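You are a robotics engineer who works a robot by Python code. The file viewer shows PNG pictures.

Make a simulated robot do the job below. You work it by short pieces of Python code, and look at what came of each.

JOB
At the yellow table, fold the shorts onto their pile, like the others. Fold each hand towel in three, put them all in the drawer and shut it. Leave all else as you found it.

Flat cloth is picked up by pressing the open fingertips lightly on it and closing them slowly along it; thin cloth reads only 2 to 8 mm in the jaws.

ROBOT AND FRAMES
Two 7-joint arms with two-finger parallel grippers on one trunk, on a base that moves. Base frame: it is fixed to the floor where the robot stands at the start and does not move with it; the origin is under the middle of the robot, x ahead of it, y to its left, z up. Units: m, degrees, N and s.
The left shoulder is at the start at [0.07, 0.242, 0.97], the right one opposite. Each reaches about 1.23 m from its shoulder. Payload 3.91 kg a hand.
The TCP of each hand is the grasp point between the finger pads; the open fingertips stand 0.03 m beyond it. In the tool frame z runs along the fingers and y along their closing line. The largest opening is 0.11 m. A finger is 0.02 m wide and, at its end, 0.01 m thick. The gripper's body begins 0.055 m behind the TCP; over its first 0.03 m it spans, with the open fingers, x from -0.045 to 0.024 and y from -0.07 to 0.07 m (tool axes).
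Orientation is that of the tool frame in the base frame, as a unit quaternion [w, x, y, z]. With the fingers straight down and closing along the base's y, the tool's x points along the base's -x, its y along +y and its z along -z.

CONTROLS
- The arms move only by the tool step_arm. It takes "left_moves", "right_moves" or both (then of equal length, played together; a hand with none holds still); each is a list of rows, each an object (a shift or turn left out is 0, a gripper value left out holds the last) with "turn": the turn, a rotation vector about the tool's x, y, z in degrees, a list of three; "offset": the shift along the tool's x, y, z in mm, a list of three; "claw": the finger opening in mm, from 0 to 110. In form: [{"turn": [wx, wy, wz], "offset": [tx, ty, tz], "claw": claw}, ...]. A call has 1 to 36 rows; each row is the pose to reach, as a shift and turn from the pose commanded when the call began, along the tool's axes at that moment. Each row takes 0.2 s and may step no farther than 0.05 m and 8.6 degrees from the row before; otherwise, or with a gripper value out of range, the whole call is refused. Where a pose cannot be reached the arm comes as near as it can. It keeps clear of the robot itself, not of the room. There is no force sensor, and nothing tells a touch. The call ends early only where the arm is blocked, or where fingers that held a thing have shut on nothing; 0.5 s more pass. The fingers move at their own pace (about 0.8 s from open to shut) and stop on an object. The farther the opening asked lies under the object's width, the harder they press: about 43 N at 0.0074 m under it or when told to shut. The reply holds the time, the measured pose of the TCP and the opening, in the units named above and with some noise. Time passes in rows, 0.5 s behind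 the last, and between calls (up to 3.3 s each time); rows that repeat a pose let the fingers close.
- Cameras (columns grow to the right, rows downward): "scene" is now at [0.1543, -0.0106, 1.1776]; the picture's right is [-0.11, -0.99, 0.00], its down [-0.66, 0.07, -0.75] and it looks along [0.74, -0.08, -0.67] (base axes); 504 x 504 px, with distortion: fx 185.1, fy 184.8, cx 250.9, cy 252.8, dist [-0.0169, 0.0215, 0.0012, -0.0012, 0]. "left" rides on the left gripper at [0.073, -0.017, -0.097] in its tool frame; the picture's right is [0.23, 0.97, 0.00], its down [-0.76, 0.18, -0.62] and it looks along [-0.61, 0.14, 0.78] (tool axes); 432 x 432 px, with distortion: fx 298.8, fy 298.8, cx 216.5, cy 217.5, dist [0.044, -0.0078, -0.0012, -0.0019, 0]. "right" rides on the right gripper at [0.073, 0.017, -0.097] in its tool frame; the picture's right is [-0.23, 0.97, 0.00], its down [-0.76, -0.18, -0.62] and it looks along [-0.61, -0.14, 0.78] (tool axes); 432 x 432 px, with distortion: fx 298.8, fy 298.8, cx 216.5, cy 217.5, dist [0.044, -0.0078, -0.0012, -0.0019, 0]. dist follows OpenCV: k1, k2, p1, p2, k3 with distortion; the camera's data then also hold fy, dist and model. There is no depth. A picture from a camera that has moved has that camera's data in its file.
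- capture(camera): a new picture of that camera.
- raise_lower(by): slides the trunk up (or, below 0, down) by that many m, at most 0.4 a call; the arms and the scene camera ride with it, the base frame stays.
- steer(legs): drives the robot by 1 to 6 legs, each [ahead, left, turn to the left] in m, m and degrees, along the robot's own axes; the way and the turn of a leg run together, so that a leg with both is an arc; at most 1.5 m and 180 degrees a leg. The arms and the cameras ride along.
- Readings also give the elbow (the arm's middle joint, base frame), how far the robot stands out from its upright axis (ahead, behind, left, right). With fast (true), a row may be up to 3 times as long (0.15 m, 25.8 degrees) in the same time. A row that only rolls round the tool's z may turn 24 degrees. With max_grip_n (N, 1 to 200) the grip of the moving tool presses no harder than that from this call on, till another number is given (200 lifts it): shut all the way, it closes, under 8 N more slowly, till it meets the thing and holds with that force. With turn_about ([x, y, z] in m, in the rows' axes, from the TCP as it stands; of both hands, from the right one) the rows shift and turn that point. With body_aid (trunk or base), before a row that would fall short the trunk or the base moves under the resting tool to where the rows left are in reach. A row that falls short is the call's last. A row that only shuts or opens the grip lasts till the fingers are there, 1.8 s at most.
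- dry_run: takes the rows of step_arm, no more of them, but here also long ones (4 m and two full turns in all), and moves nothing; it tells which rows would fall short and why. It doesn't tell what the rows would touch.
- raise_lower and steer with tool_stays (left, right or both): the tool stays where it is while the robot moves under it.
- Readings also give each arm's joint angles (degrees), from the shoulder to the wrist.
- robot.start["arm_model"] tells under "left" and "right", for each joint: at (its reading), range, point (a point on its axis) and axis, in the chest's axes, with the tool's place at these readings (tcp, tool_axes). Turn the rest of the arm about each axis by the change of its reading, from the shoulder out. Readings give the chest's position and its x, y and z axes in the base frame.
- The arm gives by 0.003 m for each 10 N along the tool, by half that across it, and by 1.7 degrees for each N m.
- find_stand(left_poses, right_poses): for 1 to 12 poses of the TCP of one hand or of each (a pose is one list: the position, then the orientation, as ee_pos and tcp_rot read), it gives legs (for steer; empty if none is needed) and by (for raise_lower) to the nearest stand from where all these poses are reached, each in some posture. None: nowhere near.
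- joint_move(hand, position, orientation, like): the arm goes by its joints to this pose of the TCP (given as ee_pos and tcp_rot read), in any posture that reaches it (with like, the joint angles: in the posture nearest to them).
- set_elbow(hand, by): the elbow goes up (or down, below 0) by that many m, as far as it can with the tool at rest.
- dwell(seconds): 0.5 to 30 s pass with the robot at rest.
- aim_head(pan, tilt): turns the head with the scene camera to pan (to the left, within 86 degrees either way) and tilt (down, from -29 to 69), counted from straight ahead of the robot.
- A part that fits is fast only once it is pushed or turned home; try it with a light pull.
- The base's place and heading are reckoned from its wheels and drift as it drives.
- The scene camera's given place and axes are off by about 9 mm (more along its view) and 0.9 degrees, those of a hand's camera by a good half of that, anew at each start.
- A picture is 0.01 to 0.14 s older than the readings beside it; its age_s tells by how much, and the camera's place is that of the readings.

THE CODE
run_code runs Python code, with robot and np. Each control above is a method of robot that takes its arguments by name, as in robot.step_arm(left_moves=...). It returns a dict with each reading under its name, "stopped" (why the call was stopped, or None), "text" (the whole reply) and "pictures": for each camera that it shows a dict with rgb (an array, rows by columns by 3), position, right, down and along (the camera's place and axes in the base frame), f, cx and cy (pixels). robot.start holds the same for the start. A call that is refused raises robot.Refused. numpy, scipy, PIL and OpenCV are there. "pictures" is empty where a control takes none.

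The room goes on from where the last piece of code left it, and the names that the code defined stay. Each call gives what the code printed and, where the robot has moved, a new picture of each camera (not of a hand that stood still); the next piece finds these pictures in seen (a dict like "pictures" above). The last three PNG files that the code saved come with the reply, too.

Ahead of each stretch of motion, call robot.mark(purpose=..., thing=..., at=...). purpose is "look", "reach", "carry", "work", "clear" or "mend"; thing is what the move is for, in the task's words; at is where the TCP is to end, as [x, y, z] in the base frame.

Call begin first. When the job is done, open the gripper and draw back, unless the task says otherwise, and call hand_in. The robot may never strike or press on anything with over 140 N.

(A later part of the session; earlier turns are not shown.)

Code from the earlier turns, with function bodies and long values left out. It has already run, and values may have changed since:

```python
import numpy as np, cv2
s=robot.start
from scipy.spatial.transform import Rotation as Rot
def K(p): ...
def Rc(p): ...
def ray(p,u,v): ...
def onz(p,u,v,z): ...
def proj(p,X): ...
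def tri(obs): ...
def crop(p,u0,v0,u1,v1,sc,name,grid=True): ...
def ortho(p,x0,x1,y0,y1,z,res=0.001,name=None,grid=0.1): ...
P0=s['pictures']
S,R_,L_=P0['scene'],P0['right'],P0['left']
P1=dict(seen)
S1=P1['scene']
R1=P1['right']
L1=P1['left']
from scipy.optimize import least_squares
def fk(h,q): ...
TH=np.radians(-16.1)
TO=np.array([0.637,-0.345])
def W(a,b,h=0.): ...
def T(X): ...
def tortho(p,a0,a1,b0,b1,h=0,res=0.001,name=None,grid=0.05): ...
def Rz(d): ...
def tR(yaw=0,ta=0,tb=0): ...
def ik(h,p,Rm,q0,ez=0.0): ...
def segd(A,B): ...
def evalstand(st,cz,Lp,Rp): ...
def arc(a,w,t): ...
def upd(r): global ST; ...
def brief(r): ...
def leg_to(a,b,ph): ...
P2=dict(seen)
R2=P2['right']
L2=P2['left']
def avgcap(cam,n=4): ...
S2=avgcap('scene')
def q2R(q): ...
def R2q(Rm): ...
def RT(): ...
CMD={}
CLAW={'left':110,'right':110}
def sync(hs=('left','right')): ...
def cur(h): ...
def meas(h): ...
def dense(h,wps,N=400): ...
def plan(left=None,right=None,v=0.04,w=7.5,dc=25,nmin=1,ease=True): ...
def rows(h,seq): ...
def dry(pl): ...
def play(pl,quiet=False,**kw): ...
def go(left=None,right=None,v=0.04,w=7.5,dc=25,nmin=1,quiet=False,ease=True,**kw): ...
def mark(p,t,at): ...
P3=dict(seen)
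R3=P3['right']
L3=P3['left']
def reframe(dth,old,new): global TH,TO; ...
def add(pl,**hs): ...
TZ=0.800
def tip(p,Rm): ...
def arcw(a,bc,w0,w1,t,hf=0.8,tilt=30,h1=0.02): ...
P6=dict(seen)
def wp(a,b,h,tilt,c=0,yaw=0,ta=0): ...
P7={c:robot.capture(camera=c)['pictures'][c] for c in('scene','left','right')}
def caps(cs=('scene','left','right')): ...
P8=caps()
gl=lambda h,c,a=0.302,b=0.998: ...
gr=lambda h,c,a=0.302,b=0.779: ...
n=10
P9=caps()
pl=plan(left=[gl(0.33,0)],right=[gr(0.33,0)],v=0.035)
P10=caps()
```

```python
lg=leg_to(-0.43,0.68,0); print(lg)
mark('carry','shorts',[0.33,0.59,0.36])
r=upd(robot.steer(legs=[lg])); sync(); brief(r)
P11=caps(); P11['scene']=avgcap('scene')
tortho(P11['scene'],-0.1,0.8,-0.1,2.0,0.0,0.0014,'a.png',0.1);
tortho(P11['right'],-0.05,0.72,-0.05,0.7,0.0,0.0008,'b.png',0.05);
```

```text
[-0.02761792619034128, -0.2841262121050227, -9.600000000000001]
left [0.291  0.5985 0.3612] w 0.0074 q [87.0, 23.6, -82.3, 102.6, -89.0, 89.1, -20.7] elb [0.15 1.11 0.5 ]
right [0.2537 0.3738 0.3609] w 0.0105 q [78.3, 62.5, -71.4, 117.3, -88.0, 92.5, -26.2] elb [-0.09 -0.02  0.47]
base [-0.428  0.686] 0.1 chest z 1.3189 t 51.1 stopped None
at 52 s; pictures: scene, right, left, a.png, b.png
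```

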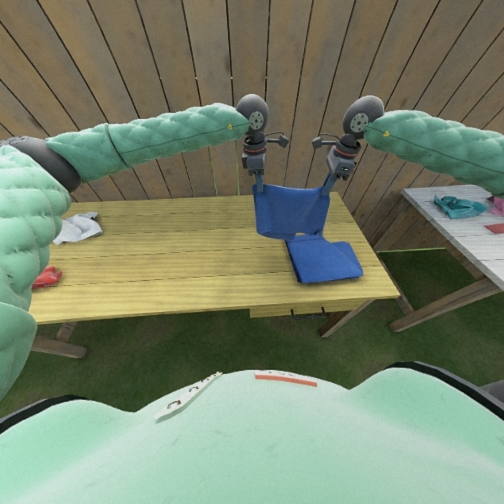

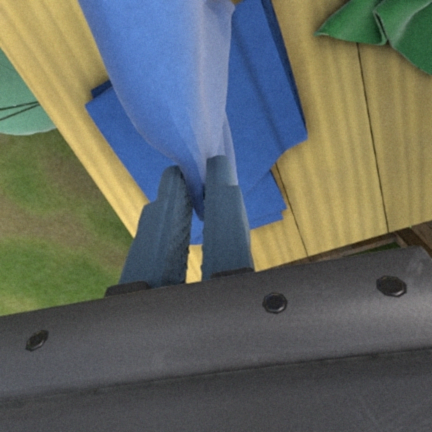

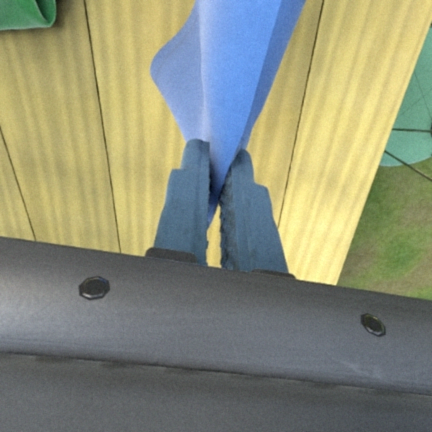

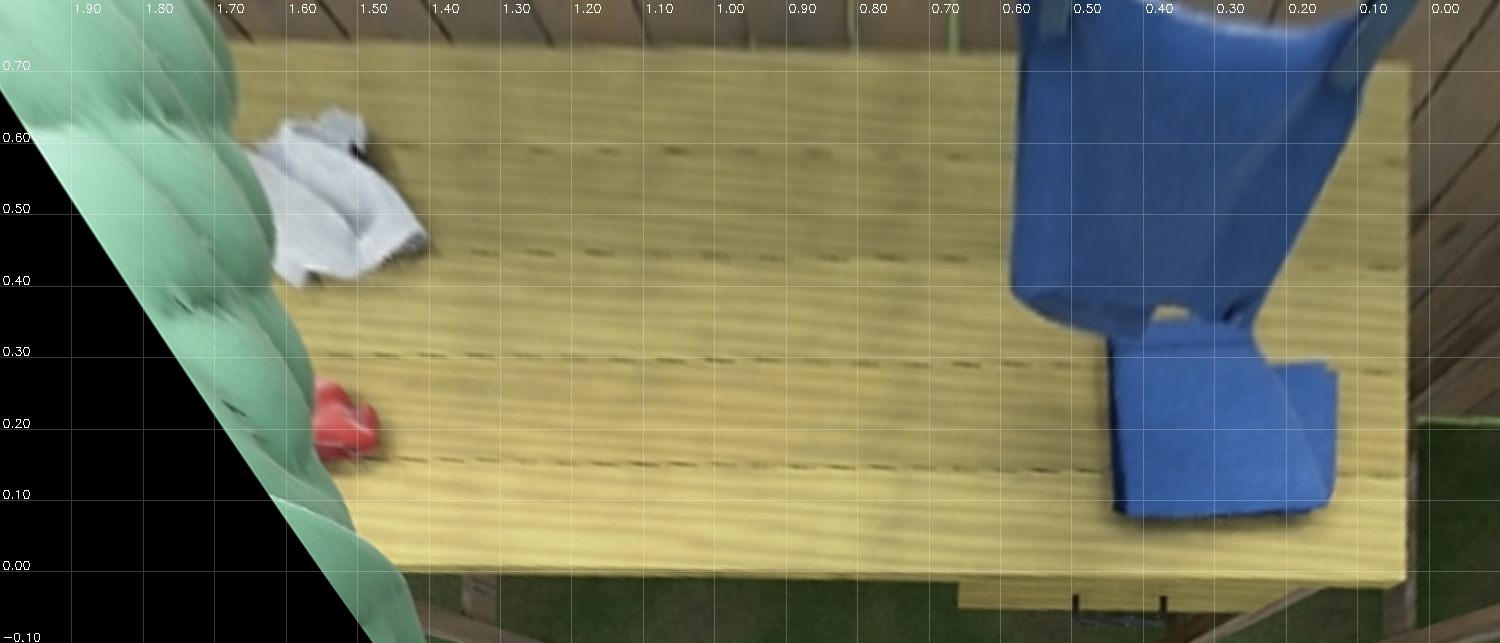

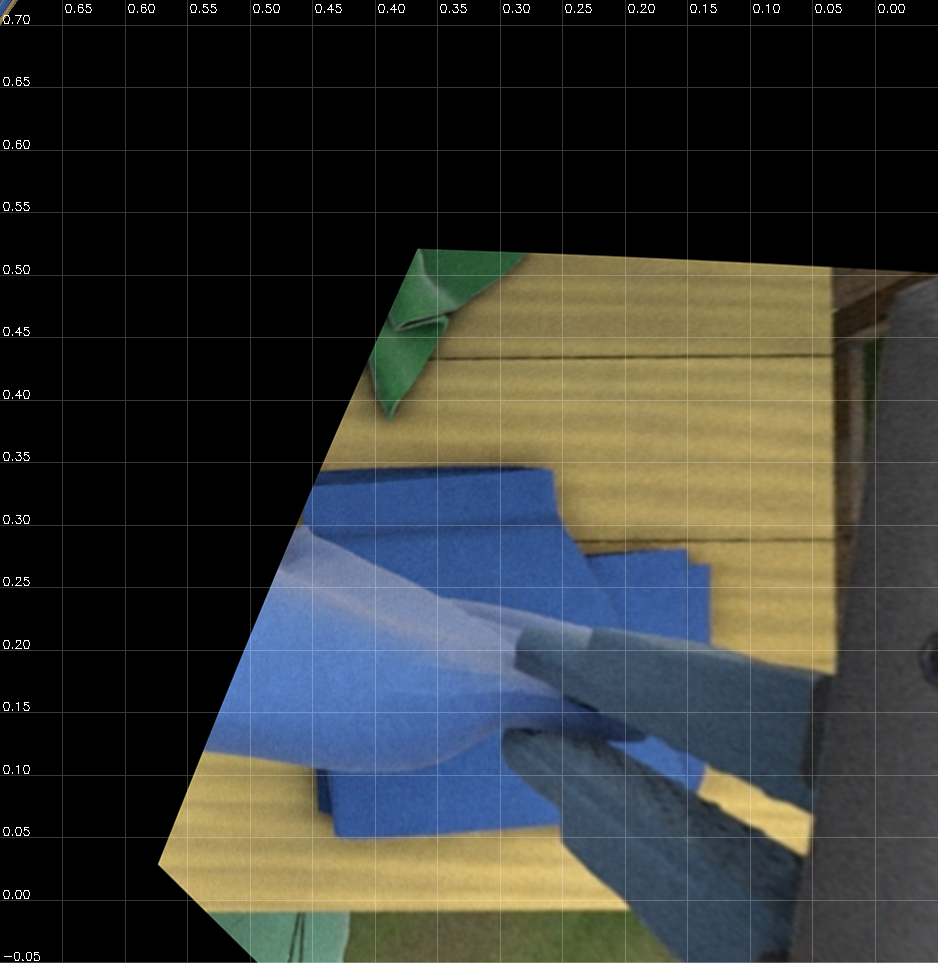

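```python
def yel(im):
    f=im.astype(float); return (f[...,0]-f[...,2])/(f[...,0]+1)>0.22, f
def Wf(fr,a,b,h=0):
    th,ox,oy=fr; a=np.asarray(a,float);b=np.asarray(b,float)
    return np.stack([ox+a*np.cos(th)-b*np.sin(th),oy+a*np.sin(th)+b*np.cos(th),np.zeros_like(a)+TZ+h],-1)
def Tf(fr,X):
    th,ox,oy=fr; dx=X[...,0]-ox;dy=X[...,1]-oy
    return np.stack([dx*np.cos(th)+dy*np.sin(th),-dx*np.sin(th)+dy*np.cos(th)],-1)
def samp(p,X):
    uv=proj(p,X.reshape(-1,3)).reshape(X.shape[:-1]+(2,)).astype(np.float32)
    ok=(uv.min(-1)>2)&(uv.max(-1)<p['rgb'].shape[0]-3)
    return cv2.remap(p['rgb'].astype(np.float32),uv[...,0],uv[...,1],cv2.INTER_LINEAR),ok
def isyel(c): return ((c[...,0]-c[...,2])/(c[...,0]+1)>0.2)&(c[...,0]>0.97*c[...,1])&(c[...,1]>0.8*c[...,0])&(c[...,0]>70)
PW=0.1465;B0=0.03;B1=1.91
def lineobs(p,fr,scene):
    out=[]; L=0.12 if scene else 0.03
    d=np.arange(-0.03,0.0301,0.001)
    for k in (1,2,3,4):
        for b in np.arange(0.1,1.85,L):
            A,B=np.meshgrid(k*PW+d,b+np.linspace(-L/2,L/2,25),indexing='ij')
            c,ok=samp(p,Wf(fr,A,B))
            if not ok.all(): continue
            m=c.mean(1)
            if not (isyel(c).mean()>0.85 and isyel(m[:5]).all() and isyel(m[-5:]).all()): continue
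            g=m[:,:2].mean(1); from scipy.ndimage import median_filter
            dip=(median_filter(g,25,mode='nearest')-g)/g.mean(); i=dip[5:-5].argmax()+5
            if dip[i]<(0.05 if scene else 0.12): continue
            ww=np.clip(dip[i-4:i+5]-dip[i]*.4,0,None); a=k*PW+(d[i-4:i+5]*ww).sum()/ww.sum()
            out.append(('a',k,proj(p,Wf(fr,a,b))[0]))
    def edge(A,B,tag,k):
        c,ok=samp(p,Wf(fr,A,B))
        if not ok.all(): return
        m=c.mean(1); s_=m[:,0]+m[:,1]-1.3*m[:,2]
        if not isyel(c[:12]).all() : return
        o=m[-10:].mean(0)
        if o[2]>o[0] or s_[-10:].mean()>0.7*s_[:12].mean(): return
        gr=-np.gradient(cv2.GaussianBlur(s_[:,None],(1,7),1.5)[:,0]); i=gr[6:-6].argmax()+6
        ww=np.clip(gr[i-5:i+6]-gr[i]*.4,0,None); ii=(np.arange(i-5,i+6)*ww).sum()/ww.sum()
        out.append((tag,k,proj(p,Wf(fr,np.interp(ii,np.arange(len(d)),A.mean(1)),np.interp(ii,np.arange(len(d)),B.mean(1))))[0]))
    cam=Tf(fr,np.array(p['position']))
    for b in np.arange(0.1,1.85,L):
        A,B=np.meshgrid(5*PW+d*1.3,b+np.linspace(-.01,.01,7),indexing='ij'); edge(A,B,'a',5)
    for a in np.arange(0.06,0.7,0.05):
        B,A=np.meshgrid(B0-d*1.5,a+np.linspace(-.01,.01,7),indexing='ij'); edge(A,B,'b',0)
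        B,A=np.meshgrid(B1+d*1.5,a+np.linspace(-.01,.01,7),indexing='ij'); edge(A,B,'b',1)
    return out
FR=(TH,TO[0],TO[1])
th0=np.radians(-16.1); FR0=(th0,0.637-0.03*0.277,-0.345-0.03*0.961)
sets=[(0,FR0,P0),(0,FR0,P1),(1,FR,dict(P2,scene=S2)),(1,FR,P3),(1,FR,P6),(1,FR,P7),(1,FR,P8),(1,FR,P9),(1,FR,P10),(2,FR,P11)]
OBS=[]
for st,fr,P in sets:
    for c,p in P.items():
        o=lineobs(p,fr,c=='scene'); OBS.append((st,c,p,o)); print(st,c,len(o),sum(x[0]=='b' for x in o),end=' | ')
crop(S2,110,140,360,200,6,'a.png'); crop(S1,200,190,430,260,6,'b.png')
```

```text
0 scene 12 7 | 0 right 0 0 | 0 left 0 0 | 0 scene 35 24 | 0 right 21 11 | 0 left 13 0 | 1 scene 42 23 | 1 right 41 0 | 1 left 34 0 | 1 scene 22 12 | 1 right 3 0 | 1 left 2 0 | 1 scene 15 6 | 1 right 6 0 | 1 left 11 0 | 1 scene 21 12 | 1 left 2 0 | 1 right 1 0 | 1 scene 13 4 | 1 left 8 0 | 1 right 10 0 | 1 scene 30 7 | 1 left 0 0 | 1 right 0 0 | 1 scene 46 21 | 1 left 20 0 | 1 right 10 0 | 2 scene 37 13 | 2 left 25 0 | 2 right 13 4 |
at 52 s; pictures: a.png, b.png
```

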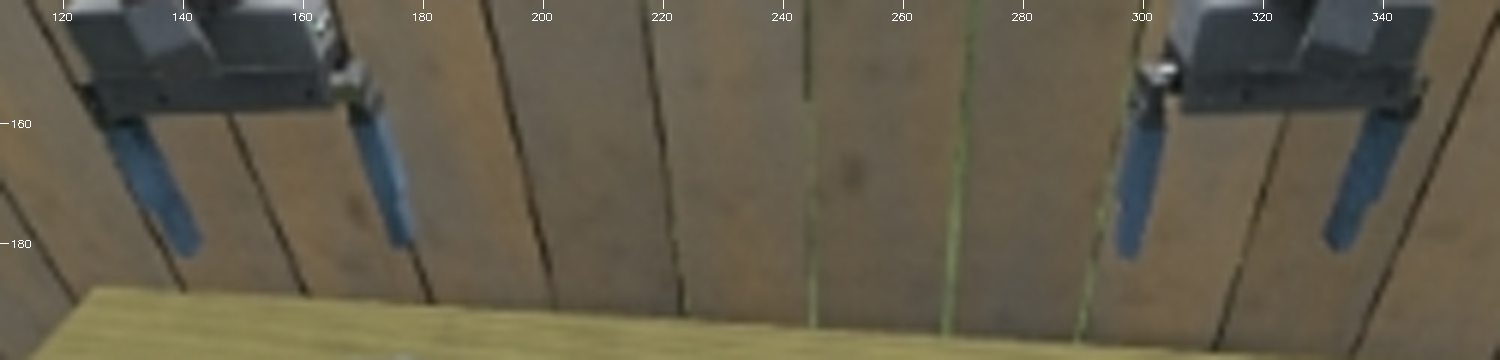

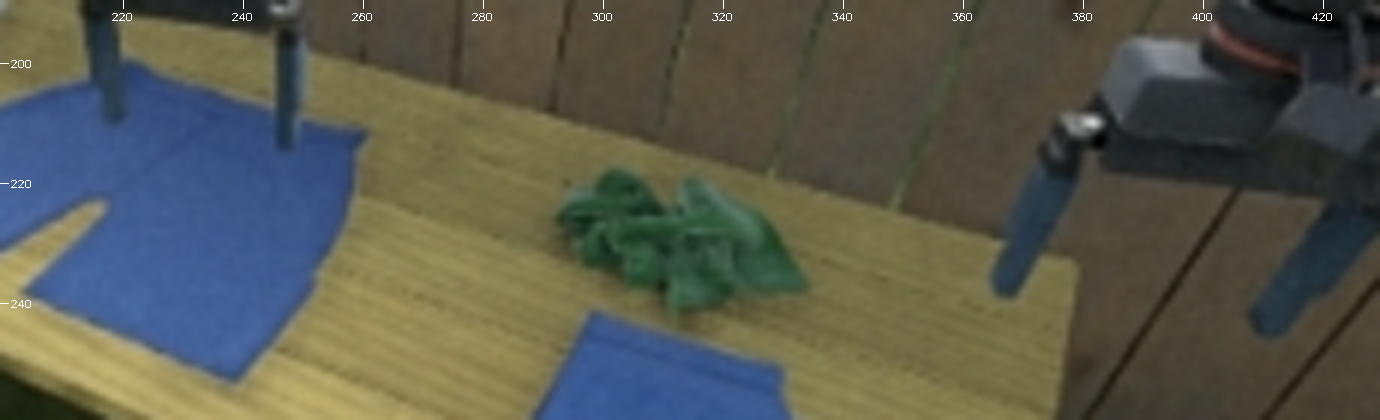

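```python
MNT={}
for h in('left','right'):
    Rt=q2R(s[h+'_tcp_rot']); p=P0[h]; MNT[h]=(Rt.T@(p['position']-np.array(s[h+'_ee_pos'])),Rt.T@Rc(p))
def toolpose(h,p):
    Rt=Rc(p)@MNT[h][1].T; return p['position']-Rt@MNT[h][0],Rt
def corr(p,x):
    q=dict(p); R0=Rc(p); U,_,Vt=np.linalg.svd(R0); R0=U@Vt; R1=R0@Rot.from_rotvec(x[3:]).as_matrix()
    q['position']=np.array(p['position'])+R0@x[:3]; q['right'],q['down'],q['along']=R1.T; return q
def rays(p,uv):
    q=cv2.undistortPointsIter(np.array(uv,float).reshape(-1,1,2),K(p),np.array(p['dist'],float),None,None,(3,50,1e-9))[:,0]
    return np.c_[q,np.ones(len(q))]
OB=[(st,c,p,[(t,k) for t,k,_ in o],rays(p,[x[2] for x in o])) for st,c,p,o in OBS if o]
tipsS=[(S2,P2,[(140.5,182.3),(176.3,180.8),(297.5,182.5),(332.5,181.3)]),(S1,P1,[(218.5,209.8),(247.3,214.5),(367.5,239),(411,245.5)]),(S,P0,[(141.3,226.3),(175.3,224.3),(289.7,224.3),(322.3,222.5)])]
tipsH={'right':[((.01,.055),(314.5,133.5)),((-.01,.055),(316,170)),((.01,-.055),(87,186)),((-.01,-.055),(104.5,214))],
       'left':[((.01,-.055),(89.5,116)),((-.01,-.055),(91,155)),((.01,.055),(334.5,168)),((-.01,.055),(318,201))]}
prs=[[('left',L3,250.5,65),('scene',S2,175.5,279)],[('right',R3,246,143),('scene',S2,224.3,208.8)],[('right',R2,225,194),('scene',S2,291,214)],[('left',L2,197,162),('scene',S2,188.5,218)],
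     [('scene',S,329.3,235.8),('right',R_,11.5,63.5),('right',R1,147.5,6),('scene',S1,366,322.5)],[('scene',S1,238.7,253),('left',L1,218,137)],[('scene',S,174.5,250),('left',L_,201,122)]]
CI={'scene':0,'left':6,'right':12}
def res(x,verbose=False):
    C={c:x[i:i+6] for c,i in CI.items()}; out=[]
    pw,b1,dz=x[27:30]
    for st,c,p,tk,rr in OB:
        q=corr(p,C[c]); d=rr@Rc(q).T; t=(TZ+dz-q['position'][2])/d[:,2]; X=q['position']+d*t[:,None]
        ab=Tf(x[18+3*st:21+3*st],X)
        e=np.array([ab[i,0]-k*pw if tg=='a' else ab[i,1]-(B0 if k==0 else b1) for i,(tg,k) in enumerate(tk)])
        sig=t*np.linalg.norm(d,axis=1)/p['f']*0.7+0.0007
        if verbose: print(st,c,np.round(np.median(np.abs(e))*1000,1),end='; ')
        out.append(e/sig)
    for Sx,P,uv in tipsS:
        X=[toolpose(h,P[h])[0]+toolpose(h,P[h])[1]@[0.01,y,0.03] for h in('left','right') for y in(.06,-.06)]
        e=(proj(corr(Sx,C['scene']),X)-uv).ravel(); out.append(e/0.5)
        if verbose: print('\ntipS',np.round(e,1),end='')
    for h,l in tipsH.items():
        pt,Rt=toolpose(h,P0[h]); e=(proj(corr(P0[h],C[h]),[pt+Rt@[*xy,0.03] for xy,_ in l])-[u for _,u in l]).ravel(); out.append(e/1.5)
        if verbose: print('\ntipH',np.round(e,1),end='')
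    for pr in prs:
        ob=[(corr(p,C[c]),u,v) for c,p,u,v in pr]; X,_=tri(ob)
        e=np.concatenate([(proj(p,X)[0]-[u,v])/(0.7 if p['f']<200 else 2) for p,u,v in ob]); out.append(e)
    out+= [C['scene'][:3]/0.007,C['scene'][3:]/0.012,C['left'][:3]/0.004,C['left'][3:]/0.007,C['right'][:3]/0.004,C['right'][3:]/0.007,[dz/0.001]]
    return np.concatenate(out)
x0=np.r_[np.zeros(18),FR0,FR,FR,PW,B1,0]
sol=least_squares(res,x0,loss='soft_l1',x_scale=0.01,max_nfev=40); x=sol.x
res(x,True); print()
for c,i in CI.items(): print(c,np.round(x[i:i+3]*1000,1),np.round(np.degrees(x[i+3:i+6]),2))
print(np.degrees(x[[18,21,24]]),x[18:27],x[27:],FR)
```

```text
0 scene 2.0; 0 scene 1.3; 0 right 0.2; 0 left 0.1; 1 scene 0.6; 1 right 0.3; 1 left 0.3; 1 scene 0.8; 1 right 0.5; 1 left 0.2; 1 scene 0.7; 1 right 0.6; 1 left 0.1; 1 scene 0.4; 1 left 0.3; 1 right 0.5; 1 scene 0.5; 1 left 0.2; 1 right 0.3; 1 scene 0.8; 1 scene 0.7; 1 left 0.1; 1 right 0.3; 2 scene 0.7; 2 left 0.1; 2 right 0.1; 
tipS [ 0.1 -0.1 -0.1  0.1  0.6  0.2  0.7  0. ]
tipS [-0.5  0.5 -0.4 -0.  -0.3  0.  -0.1  0. ]
tipS [-0.4 -0.2 -0.3  0.1  0.5  0.4  0.5  0.5]
tipH [-0.4 -0.4 -0.3  1.8  0.7 -1.4  2.2  1.6]
tipH [ 0.2 -0.6  0.8  3.3  0.  -0.9 -1.9  0.1]
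scene [-1.4  2.6 -0.3] [ 0.46 -0.23 -0.41]
left [1.2 2.7 7.3] [-0.35  0.02  0.42]
right [ 7.6 -0.8 -0.9] [ 0.2  -0.07  0.78]
[-15.93019053 -15.30180438 -15.05617337] [-0.27803428  0.62891721 -0.3644616  -0.26706687  0.64107421 -0.36445086
 -0.2627798   0.64528893 -0.36092302] [ 1.47736634e-01  1.93286453e+00 -1.68335101e-03] (np.float64(-0.25656340004316647), np.float64(0.6460024248235953), np.float64(-0.3624833091196443))
at 52 s; pictures: none, as the robot has not moved
```

```python
CAL={c:x[i:i+6].copy() for c,i in CI.items()}
PW=x[27];B1=x[28];TZ=0.7985
TH=x[24];TO=x[25:27].copy()
def fix(P): return {c:(p if p.get('fixed') else dict(corr(p,CAL[c]),fixed=True)) for c,p in P.items()}
def caps(cs=('scene','left','right'),n=1):
    return fix({c:(avgcap(c,3) if c=='scene' or n>1 else robot.capture(camera=c)['pictures'][c]) for c in cs})
def reloc(P):
    global TH,TO
    fr=np.array([TH,*TO])
    for it in range(2):
        dat=[]
        for c,p in P.items():
            for tg,k,uv in lineobs(p,fr,c=='scene'):
                X=onz(p,*uv,TZ); dat.append((tg,k,X,np.linalg.norm(X-p['position'])/p['f']+.001))
        f=lambda z:np.r_[[((Tf(z,X)[0]-k*PW) if tg=='a' else Tf(z,X)[1]-(B0 if k==0 else B1))/sg for tg,k,X,sg in dat],(z-fr)/0.05]
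        fr=least_squares(f,fr,loss='soft_l1',x_scale=0.01).x
    print('reloc',len(dat),sum(d[0]=='b' for d in dat),'dth',round(np.degrees(fr[0]-TH),2),'dO',np.round(fr[1:]-TO,4))
    TH=fr[0];TO=fr[1:]
Q=fix(P11)
crop(Q['scene'],270,220,380,300,10,'a.png'); crop(Q['right'],60,0,340,260,4,'b.png')
tortho(Q['scene'],0,0.45,0.05,0.55,0.03,0.0005,'c.png',0.02);
```

```text
at 52 s; pictures: a.png, b.png, c.png
```

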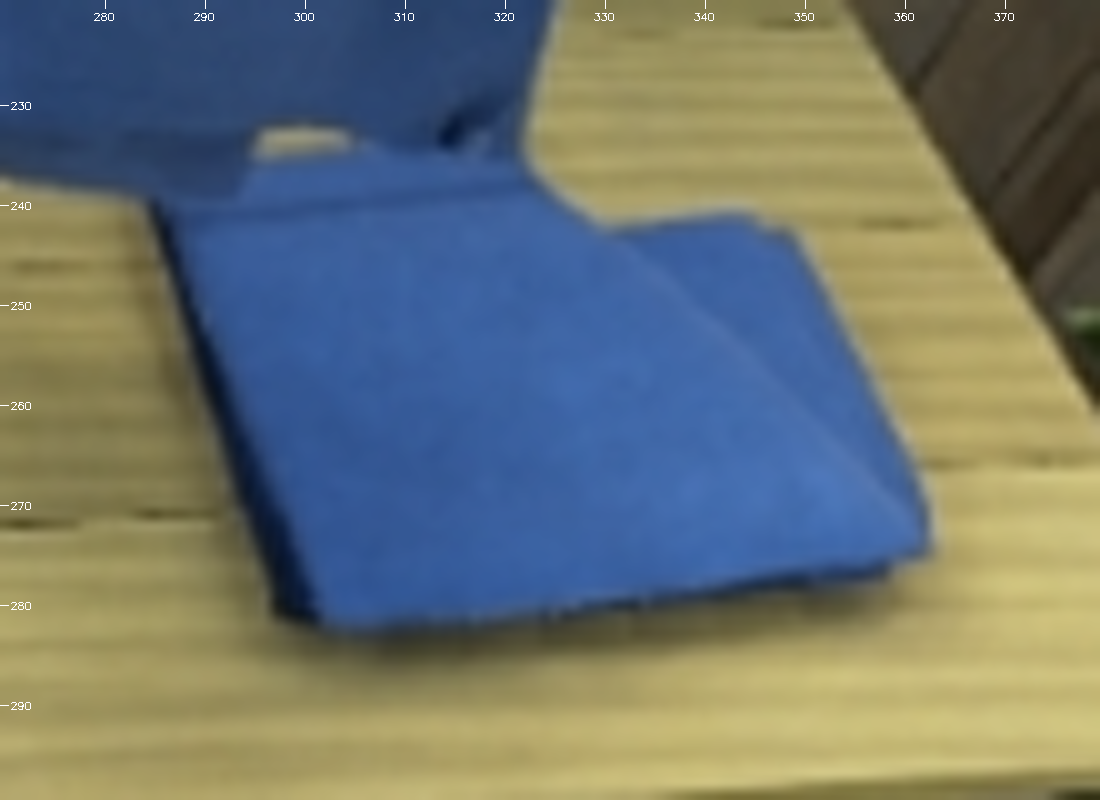

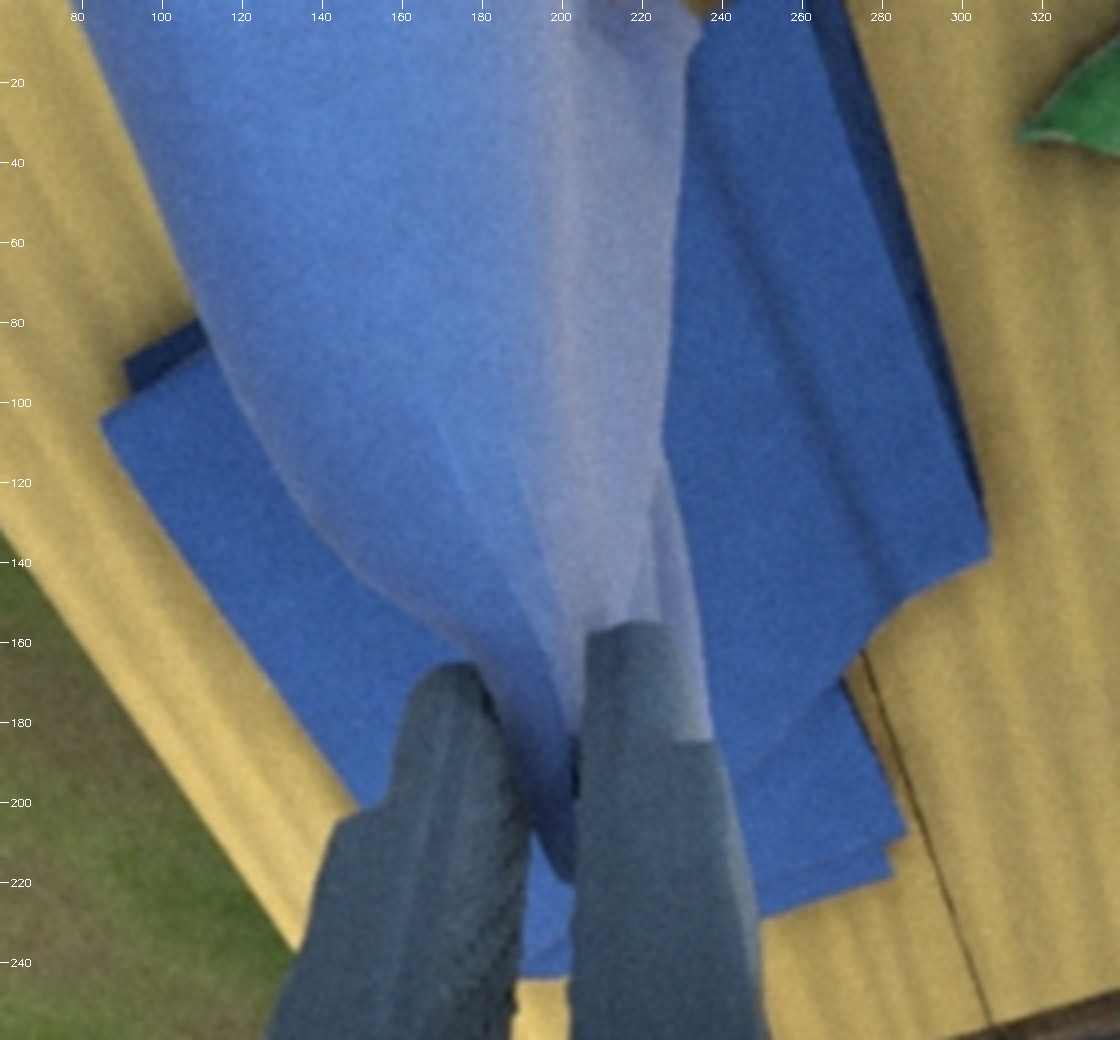

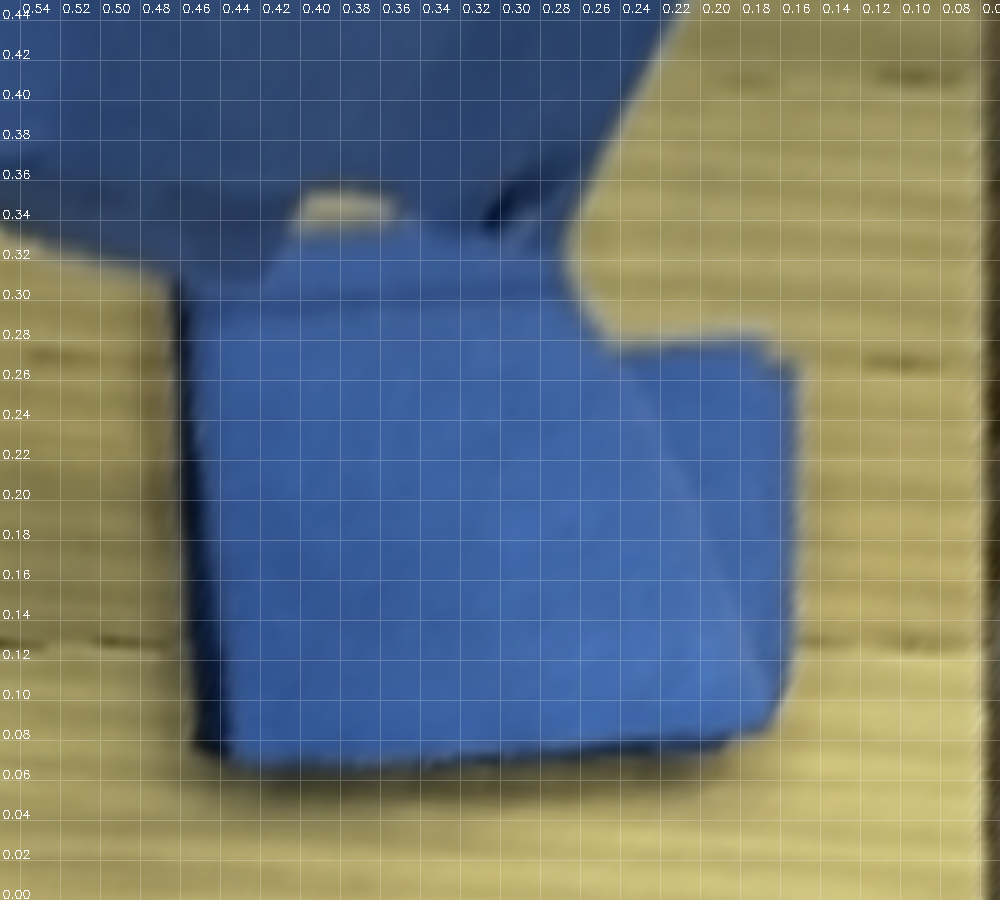

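```python
def tt(obs):
    X,e=tri(obs); return np.round(T(X),3),e
print('foldL',tt([(Q['scene'],302,282.3),(Q['right'],84.5,105.5)]))
print('hem top',tt([(Q['scene'],344.7,240.7),(Q['right'],286,207.5)]))
print('hem low',tt([(Q['scene'],349.3,242.7),(Q['right'],282.5,218.5)]))
print('lower foldL',tt([(Q['scene'],296.7,281),(Q['right'],90,90)]))
print('waist R',T(onz(Q['right'],307,138,TZ+0.03)))
# older views in their own frame
fr0=x[18:21]; q1=fix(P1); q0=fix(P0)
for nm,ob in [('waistR',[(q0['scene'],271.3,185.5),(q1['right'],280,223),(q1['scene'],330,250.7)]),('foldL',[(q0['scene'],221,210),(q1['right'],427,80),(q1['scene'],283,269)]),('waistL',[(q0['scene'],233,184),(q1['scene'],298,241)]),('hem',[(q1['right'],231.5,195.5),(q1['scene'],346.5,264.7)]),('foldR',[(q1['right'],239,86),(q0['right'],274,251)])]:
    X,e=tri(ob); print(nm,np.round(Tf(fr0,X),3),round(X[2]-TZ,3),e)
print(meas('left')[0],meas('right')[0])
```

```text
foldL (array([0.072, 0.431, 0.024]), [array([0.1, 0. ]), array([-0.1, -0.4])])
hem top (array([0.287, 0.163, 0.022]), [array([-0.2,  0. ]), array([0.1, 0.5])])
hem low (array([0.276, 0.142, 0.019]), [array([-0.1,  0. ]), array([0.1, 0.4])])
lower foldL (array([0.086, 0.447, 0.012]), [array([0.4, 0.1]), array([-0.3, -1.5])])
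waist R [0.34805877 0.26793739 0.03      ]
waistR [0.349 0.266] 0.027 [array([0. , 0.1]), array([0.7, 0.2]), array([0.2, 0. ])]
foldL [0.077 0.44 ] 0.022 [array([ 0.4, -0.2]), array([1.7, 1.5]), array([-0.1,  0.7])]
waistL [0.34  0.458] 0.025 [array([ 0.1, -0. ]), array([-0.1, -0. ])]
hem [0.291 0.163] 0.018 [array([0.4, 0.2]), array([0.1, 0.1])]
foldR [0.09  0.159] 0.022 [array([-0.6,  0.2]), array([ 1.5, -0.3])]
[0.28841061 0.59900515 0.3627    ] [0.25251192 0.37405781 0.3624    ]
at 52 s; pictures: none, as the robot has not moved
```

```python
def Ry(d): return Rot.from_euler('y',d,degrees=True).as_matrix()
def Rx(d): return Rot.from_euler('x',d,degrees=True).as_matrix()
PY=3.7; ua=Rz(PY)[:,0]; ub=Rz(PY)[:,1]; FL=np.array([0.073,0.436,0])
def pilepose(hand,s_,h,ta,c=0):
    Rm=Rz(PY)@Ry(-ta)@(tR(90,0,-8) if hand=='left' else tR(-90,0,8))
    p=FL+ua*s_-ub*(0.021 if hand=='left' else 0.243)+[0,0,h]
    return (tip(p,Rm),Rm,c)
path=[(0.295,0.315,0),(0.275,0.275,3),(0.215,0.215,12),(0.15,0.15,24),(0.085,0.09,36),(0.045,0.058,44)]
pl=plan(left=[pilepose('left',*q) for q in path],right=[pilepose('right',*q) for q in path],v=0.028)
dry(pl)
mark('carry','shorts',pl['left'][-1][0])
play(pl)
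Q=caps()
tortho(Q['scene'],0,0.45,0.05,0.55,0.04,0.0005,'c.png',0.02);
```

```text
23 rows; every row is in reach
left [0.0986 0.4223 0.0797] w 0.0068 q [76.2, -1.4, -114.4, 111.1, -154.0, 91.9, 34.6] elb [0.16 0.88 0.38]
right [0.1133 0.1916 0.0822] w 0.0062 q [83.9, 91.8, -124.2, 127.4, -165.4, 26.6, -15.8] elb [-0.35 -0.1   0.5 ]
base [-0.431  0.682] 0.5 chest z 1.3166 t 60.0 stopped None
at 60 s; pictures: scene, right, left, c.png
```

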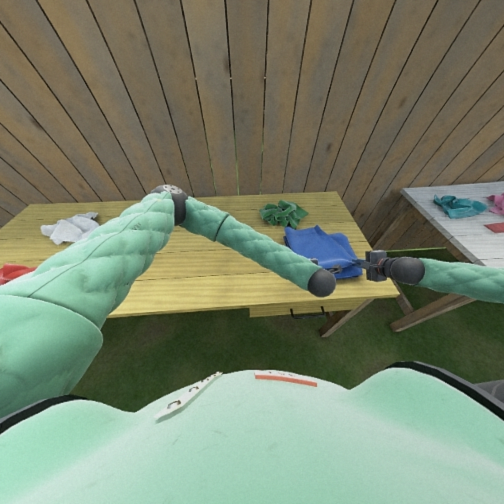

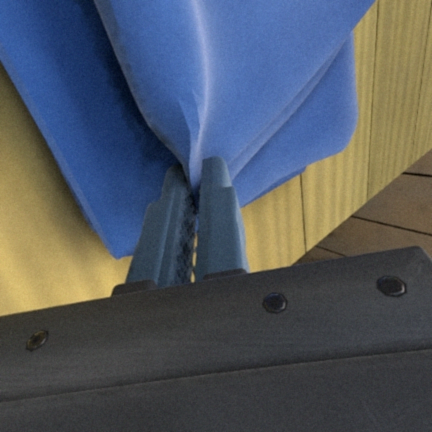

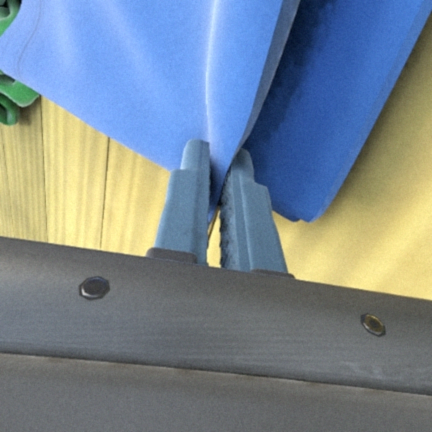

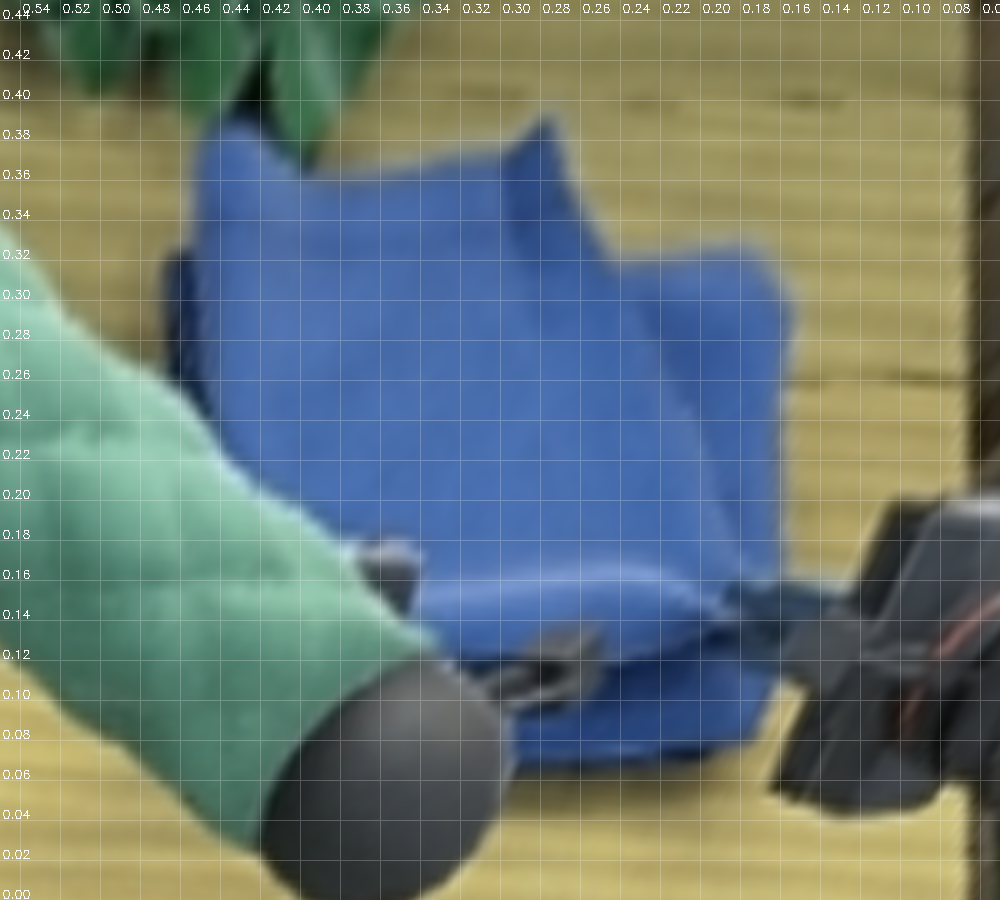

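```python
path=[(0.028,0.05,45),(0.014,0.047,46)]
pl=plan(left=[pilepose('left',*q) for q in path],right=[pilepose('right',*q) for q in path],v=0.012)
mark('carry','shorts',pl['left'][-1][0])
play(pl)
Q=caps()
tortho(Q['scene'],0,0.45,0.05,0.55,0.04,0.0005,'c.png',0.02);
crop(Q['right'],0,0,432,300,3,'a.png');crop(Q['left'],0,0,432,300,3,'b.png')
```

```text
!! None 0.034991637320809295 clock: 60.6
left_ee_pos: [0.8453, 0.0221, 0.8755]
left_tcp_rot: [0.186, -0.566, 0.732, -0.331]
left_gripper_width: 0.0068
left_joint angles: [75.9, -1.6, -114.7, 111.2, -154.3, 92.3, 34.9]
left_elbow: [1.023, 0.447, 1.171]
right_ee_pos: [0.8045, -0.2054, 0.8806]
right_tcp_rot: [0.245, 0.7, 0.608, 0.284]
right_gripper_width: 0.0062
right_joint angles: [83.9, 91.7, -124.1, 127.4, -165.4, 26.6, -15.9]
right_elbow: [0.283, -0.369, 1.295]
right hand out of reach, approached as far as the arm can: row 1 (row 1: joint 5 at its end (1 is at the shoulder); short by 0.007 m and 1.0 degrees)
left joints allow a turn about the tool's z of: [110.0, -150.0]
right joints allow a turn about the tool's z of: [190.0, -150.0]
trunk travel left (down, up): [-0.762, 0.178]
robot x, y, heading: [0.4063, 0.4092, -14.6]
stands out: [0.69, 0.27, 0.31, 0.88]
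chest position: [0.4101, 0.4002, 1.3166]
chest axes: [[0.9669, -0.2549, -0.0069], [0.2549, 0.9669, 0.0058], [0.0052, -0.0073, 1.0]]
head pan, tilt: [-4.9, 52.0]
left [0.0936 0.4218 0.077 ] w 0.0068 q [75.9, -1.6, -114.7, 111.2, -154.3, 92.3, 34.9] elb [0.15 0.88 0.37]
right [0.1133 0.1915 0.0821] w 0.0062 q [83.9, 91.7, -124.1, 127.4, -165.4, 26.6, -15.9] elb [-0.35 -0.1   0.5 ]
base [-0.431  0.682] 0.5 chest z 1.3166 t 60.6 stopped None
Traceback (most recent call last):
  File "code28", line 5, in <module>
    play(pl)
    ~~~~^^^^
  File "code11", line 53, in play
    print('!!',r['stopped'],err,r['text']); sync(list(pl)); brief(r); raise RuntimeError('move fell short')
                                                                      ^^^^^^^^^^^^^^^^^^^^^^^^^^^^^^^^^^^^^
RuntimeError: move fell short
at 61 s; pictures: scene, left
```

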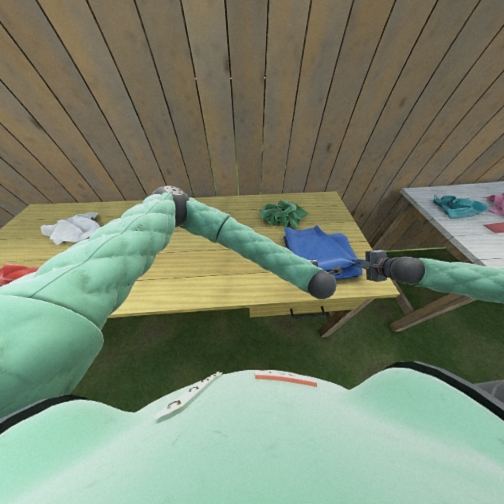

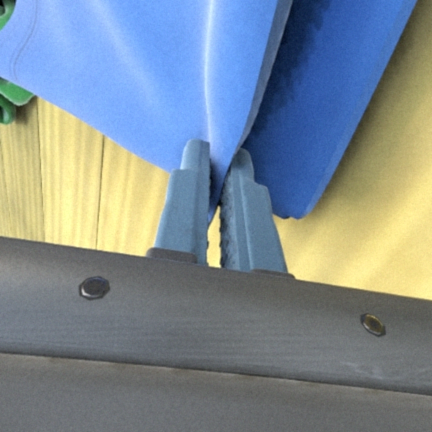

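```python
for ta in (40,36,32):
    path=[(0.03,0.05,(44+ta)/2),(0.014,0.046,ta)]
    pl=plan(left=[pilepose('left',*q) for q in path],right=[pilepose('right',*q) for q in path],v=0.012,w=4)
    dry(pl)
```

```text
4 rows; every row is in reach
4 rows; every row is in reach
5 rows; every row is in reach
at 61 s; pictures: scene
```

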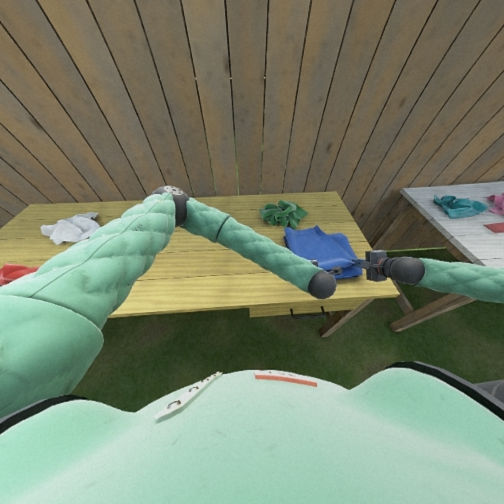

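```python
def ok(pl):
    n=len(next(iter(pl.values()))); idx=sorted(set(np.linspace(0,n-1,min(n,36)).round().astype(int)))
    r=robot.dry_run(**{h+'_moves':rows(h,[s_[i] for i in idx]) for h,s_ in pl.items()})
    good=r['text'].startswith('every row is in reach')
    if not good: print(n,'rows:',r['text'][:1200])
    return good
def run(pl,purpose,thing,hand=None,**kw):
    if not ok(pl): raise RuntimeError('dry run failed')
    mark(purpose,thing,pl[hand or next(iter(pl))][-1][0])
    return play(pl,**kw)
path=[(0.03,0.05,41),(0.014,0.046,38)]
pl=plan(left=[pilepose('left',*q) for q in path],right=[pilepose('right',*q) for q in path],v=0.012,w=4)
run(pl,'carry','shorts')
Q=caps()
tortho(Q['scene'],0,0.45,0.05,0.55,0.04,0.0005,'c.png',0.02);
crop(Q['right'],0,0,432,300,3,'a.png');crop(Q['left'],0,0,432,300,3,'b.png')
```

```text
left [0.0709 0.419  0.0707] w 0.0071 q [74.2, -1.4, -113.2, 111.9, -150.8, 91.4, 34.5] elb [0.15 0.88 0.36]
right [0.0848 0.1885 0.0706] w 0.0065 q [82.1, 93.3, -123.1, 128.4, -155.8, 27.9, -24.6] elb [-0.36 -0.1   0.5 ]
base [-0.431  0.682] 0.5 chest z 1.3167 t 61.9 stopped None
at 63 s; pictures: scene, right, left, c.png, a.png, b.png
```

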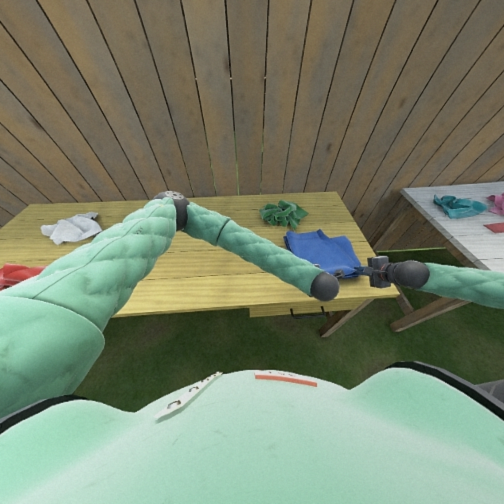

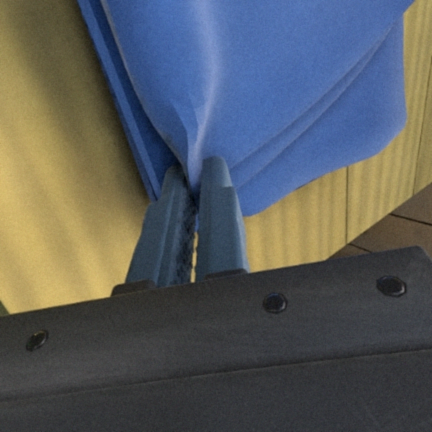

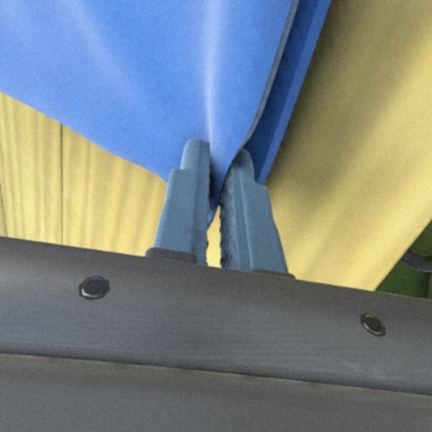

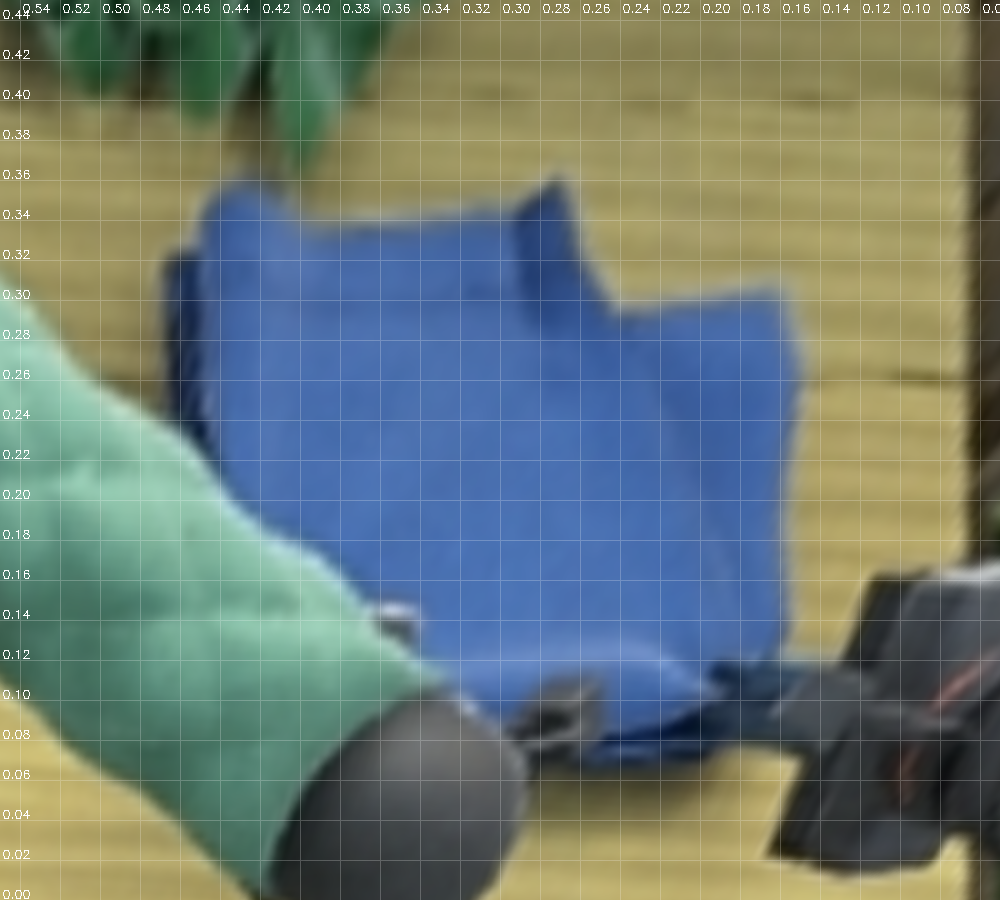

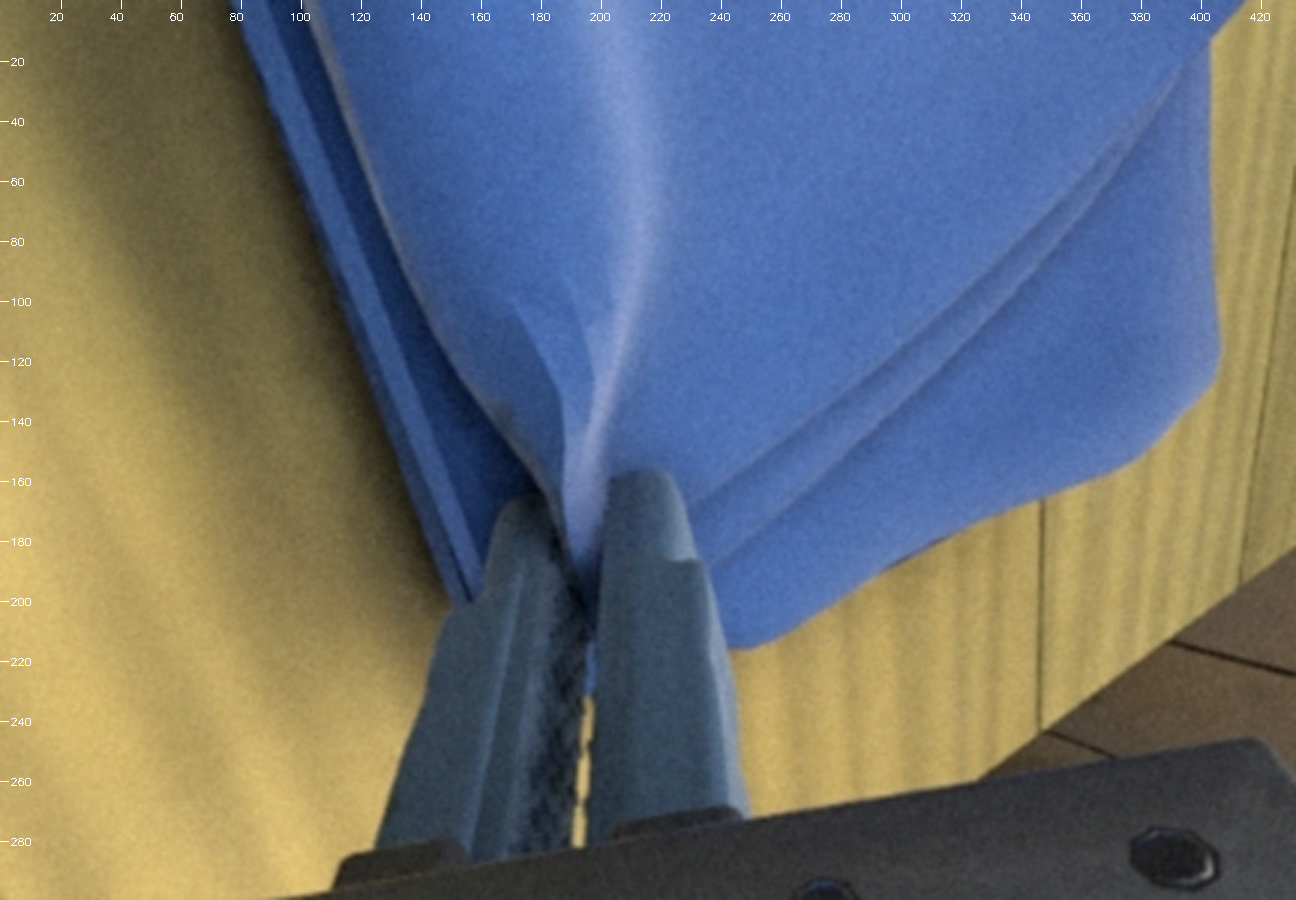

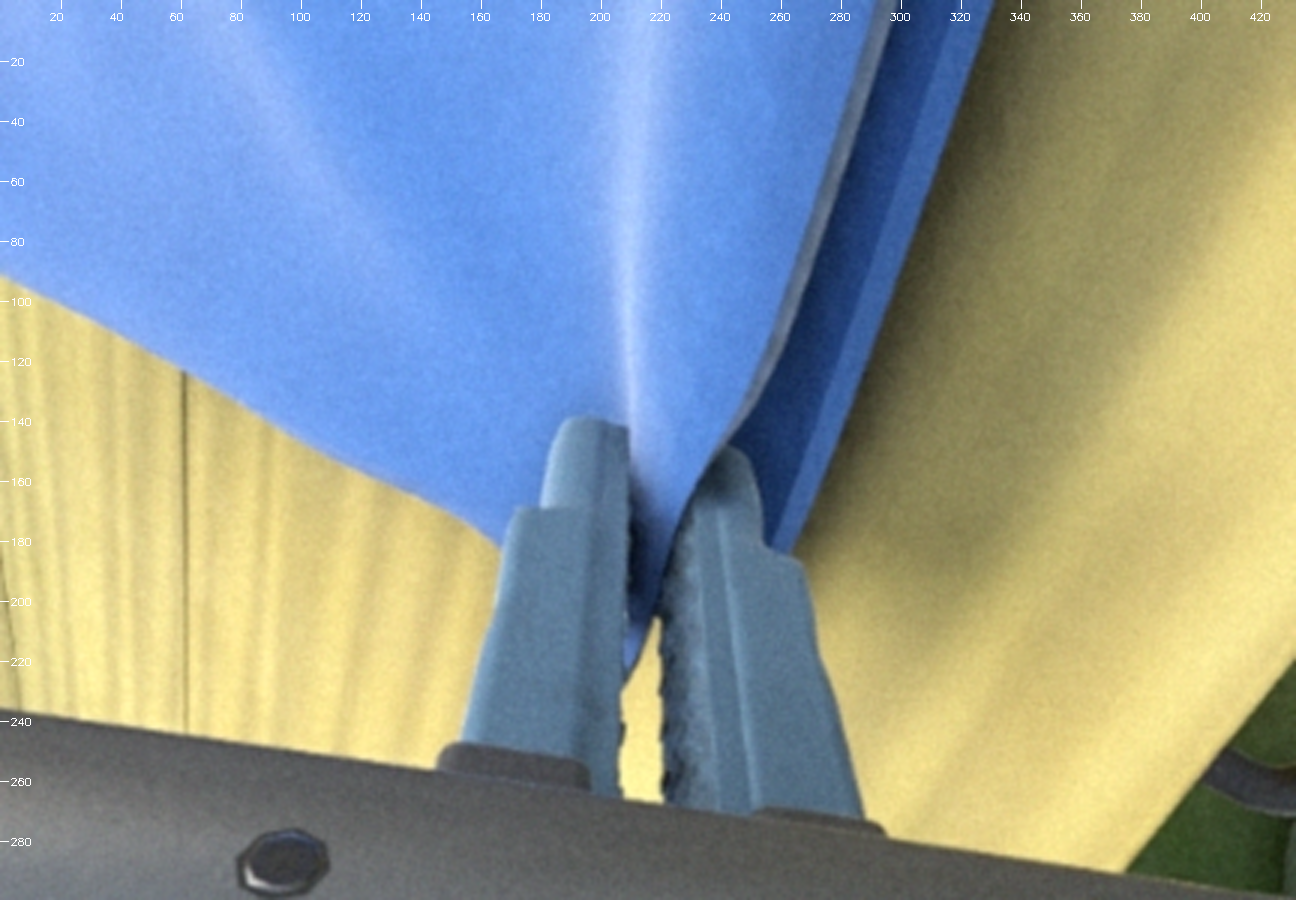

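```python
pl={}
seq=[(0.014,0.047,38,14),(0.012,0.050,38,30),(0.006,0.056,37,36),(-0.012,0.072,34,36),(-0.03,0.10,28,36)]
add(pl,left=[pilepose('left',*q) for q in seq],right=[pilepose('right',*q) for q in seq])
def chain(pl,left=None,right=None,**kw):
    """plan further from the end of pl"""
    sv=dict(CMD),dict(CLAW)
    for h,s_ in pl.items(): CMD[h]=(W(*s_[-1][0]),RT()@s_[-1][1]); CLAW[h]=s_[-1][2]
    p2=plan(left,right,**kw); CMD.update(sv[0]); CLAW.update(sv[1])
    n=len(next(iter(p2.values()))); m=len(next(iter(pl.values()))) if pl else 0
    for h in set(pl)|set(p2):
        if h not in pl: pl[h]=[(*cur(h),CLAW[h])]*m
        pl[h]=pl[h]+(p2[h] if h in p2 else [pl[h][-1]]*n)
    return pl
chain(pl,left=[wp(0.12,0.50,0.19,0,45,yaw=50,ta=8),wp(0.36,0.58,0.24,0,60,yaw=-15)],right=[wp(0.12,0.22,0.19,0,45,yaw=-50,ta=8),wp(0.36,0.31,0.24,0,60,yaw=-10)],v=0.045,w=8.3)
run(pl,'clear','shorts')
Q=caps(n=3)
tortho(Q['scene'],0,0.72,0.0,0.7,0.035,0.0007,'c.png',0.05);
crop(Q['right'],0,0,432,320,3,'a.png');crop(Q['left'],0,0,432,320,3,'b.png')
```

```text
left [0.36   0.5794 0.2699] w 0.0601 q [91.0, 16.6, -97.0, 89.8, -89.7, 82.8, -122.0] elb [0.16 1.05 0.53]
right [0.3607 0.309  0.2677] w 0.0598 q [91.9, 57.9, -98.3, 100.5, -90.5, 82.8, -127.3] elb [-0.04  0.    0.53]
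base [-0.431  0.682] 0.5 chest z 1.3193 t 68.0 stopped None
at 68 s; pictures: scene, right, left, c.png, a.png, b.png
```

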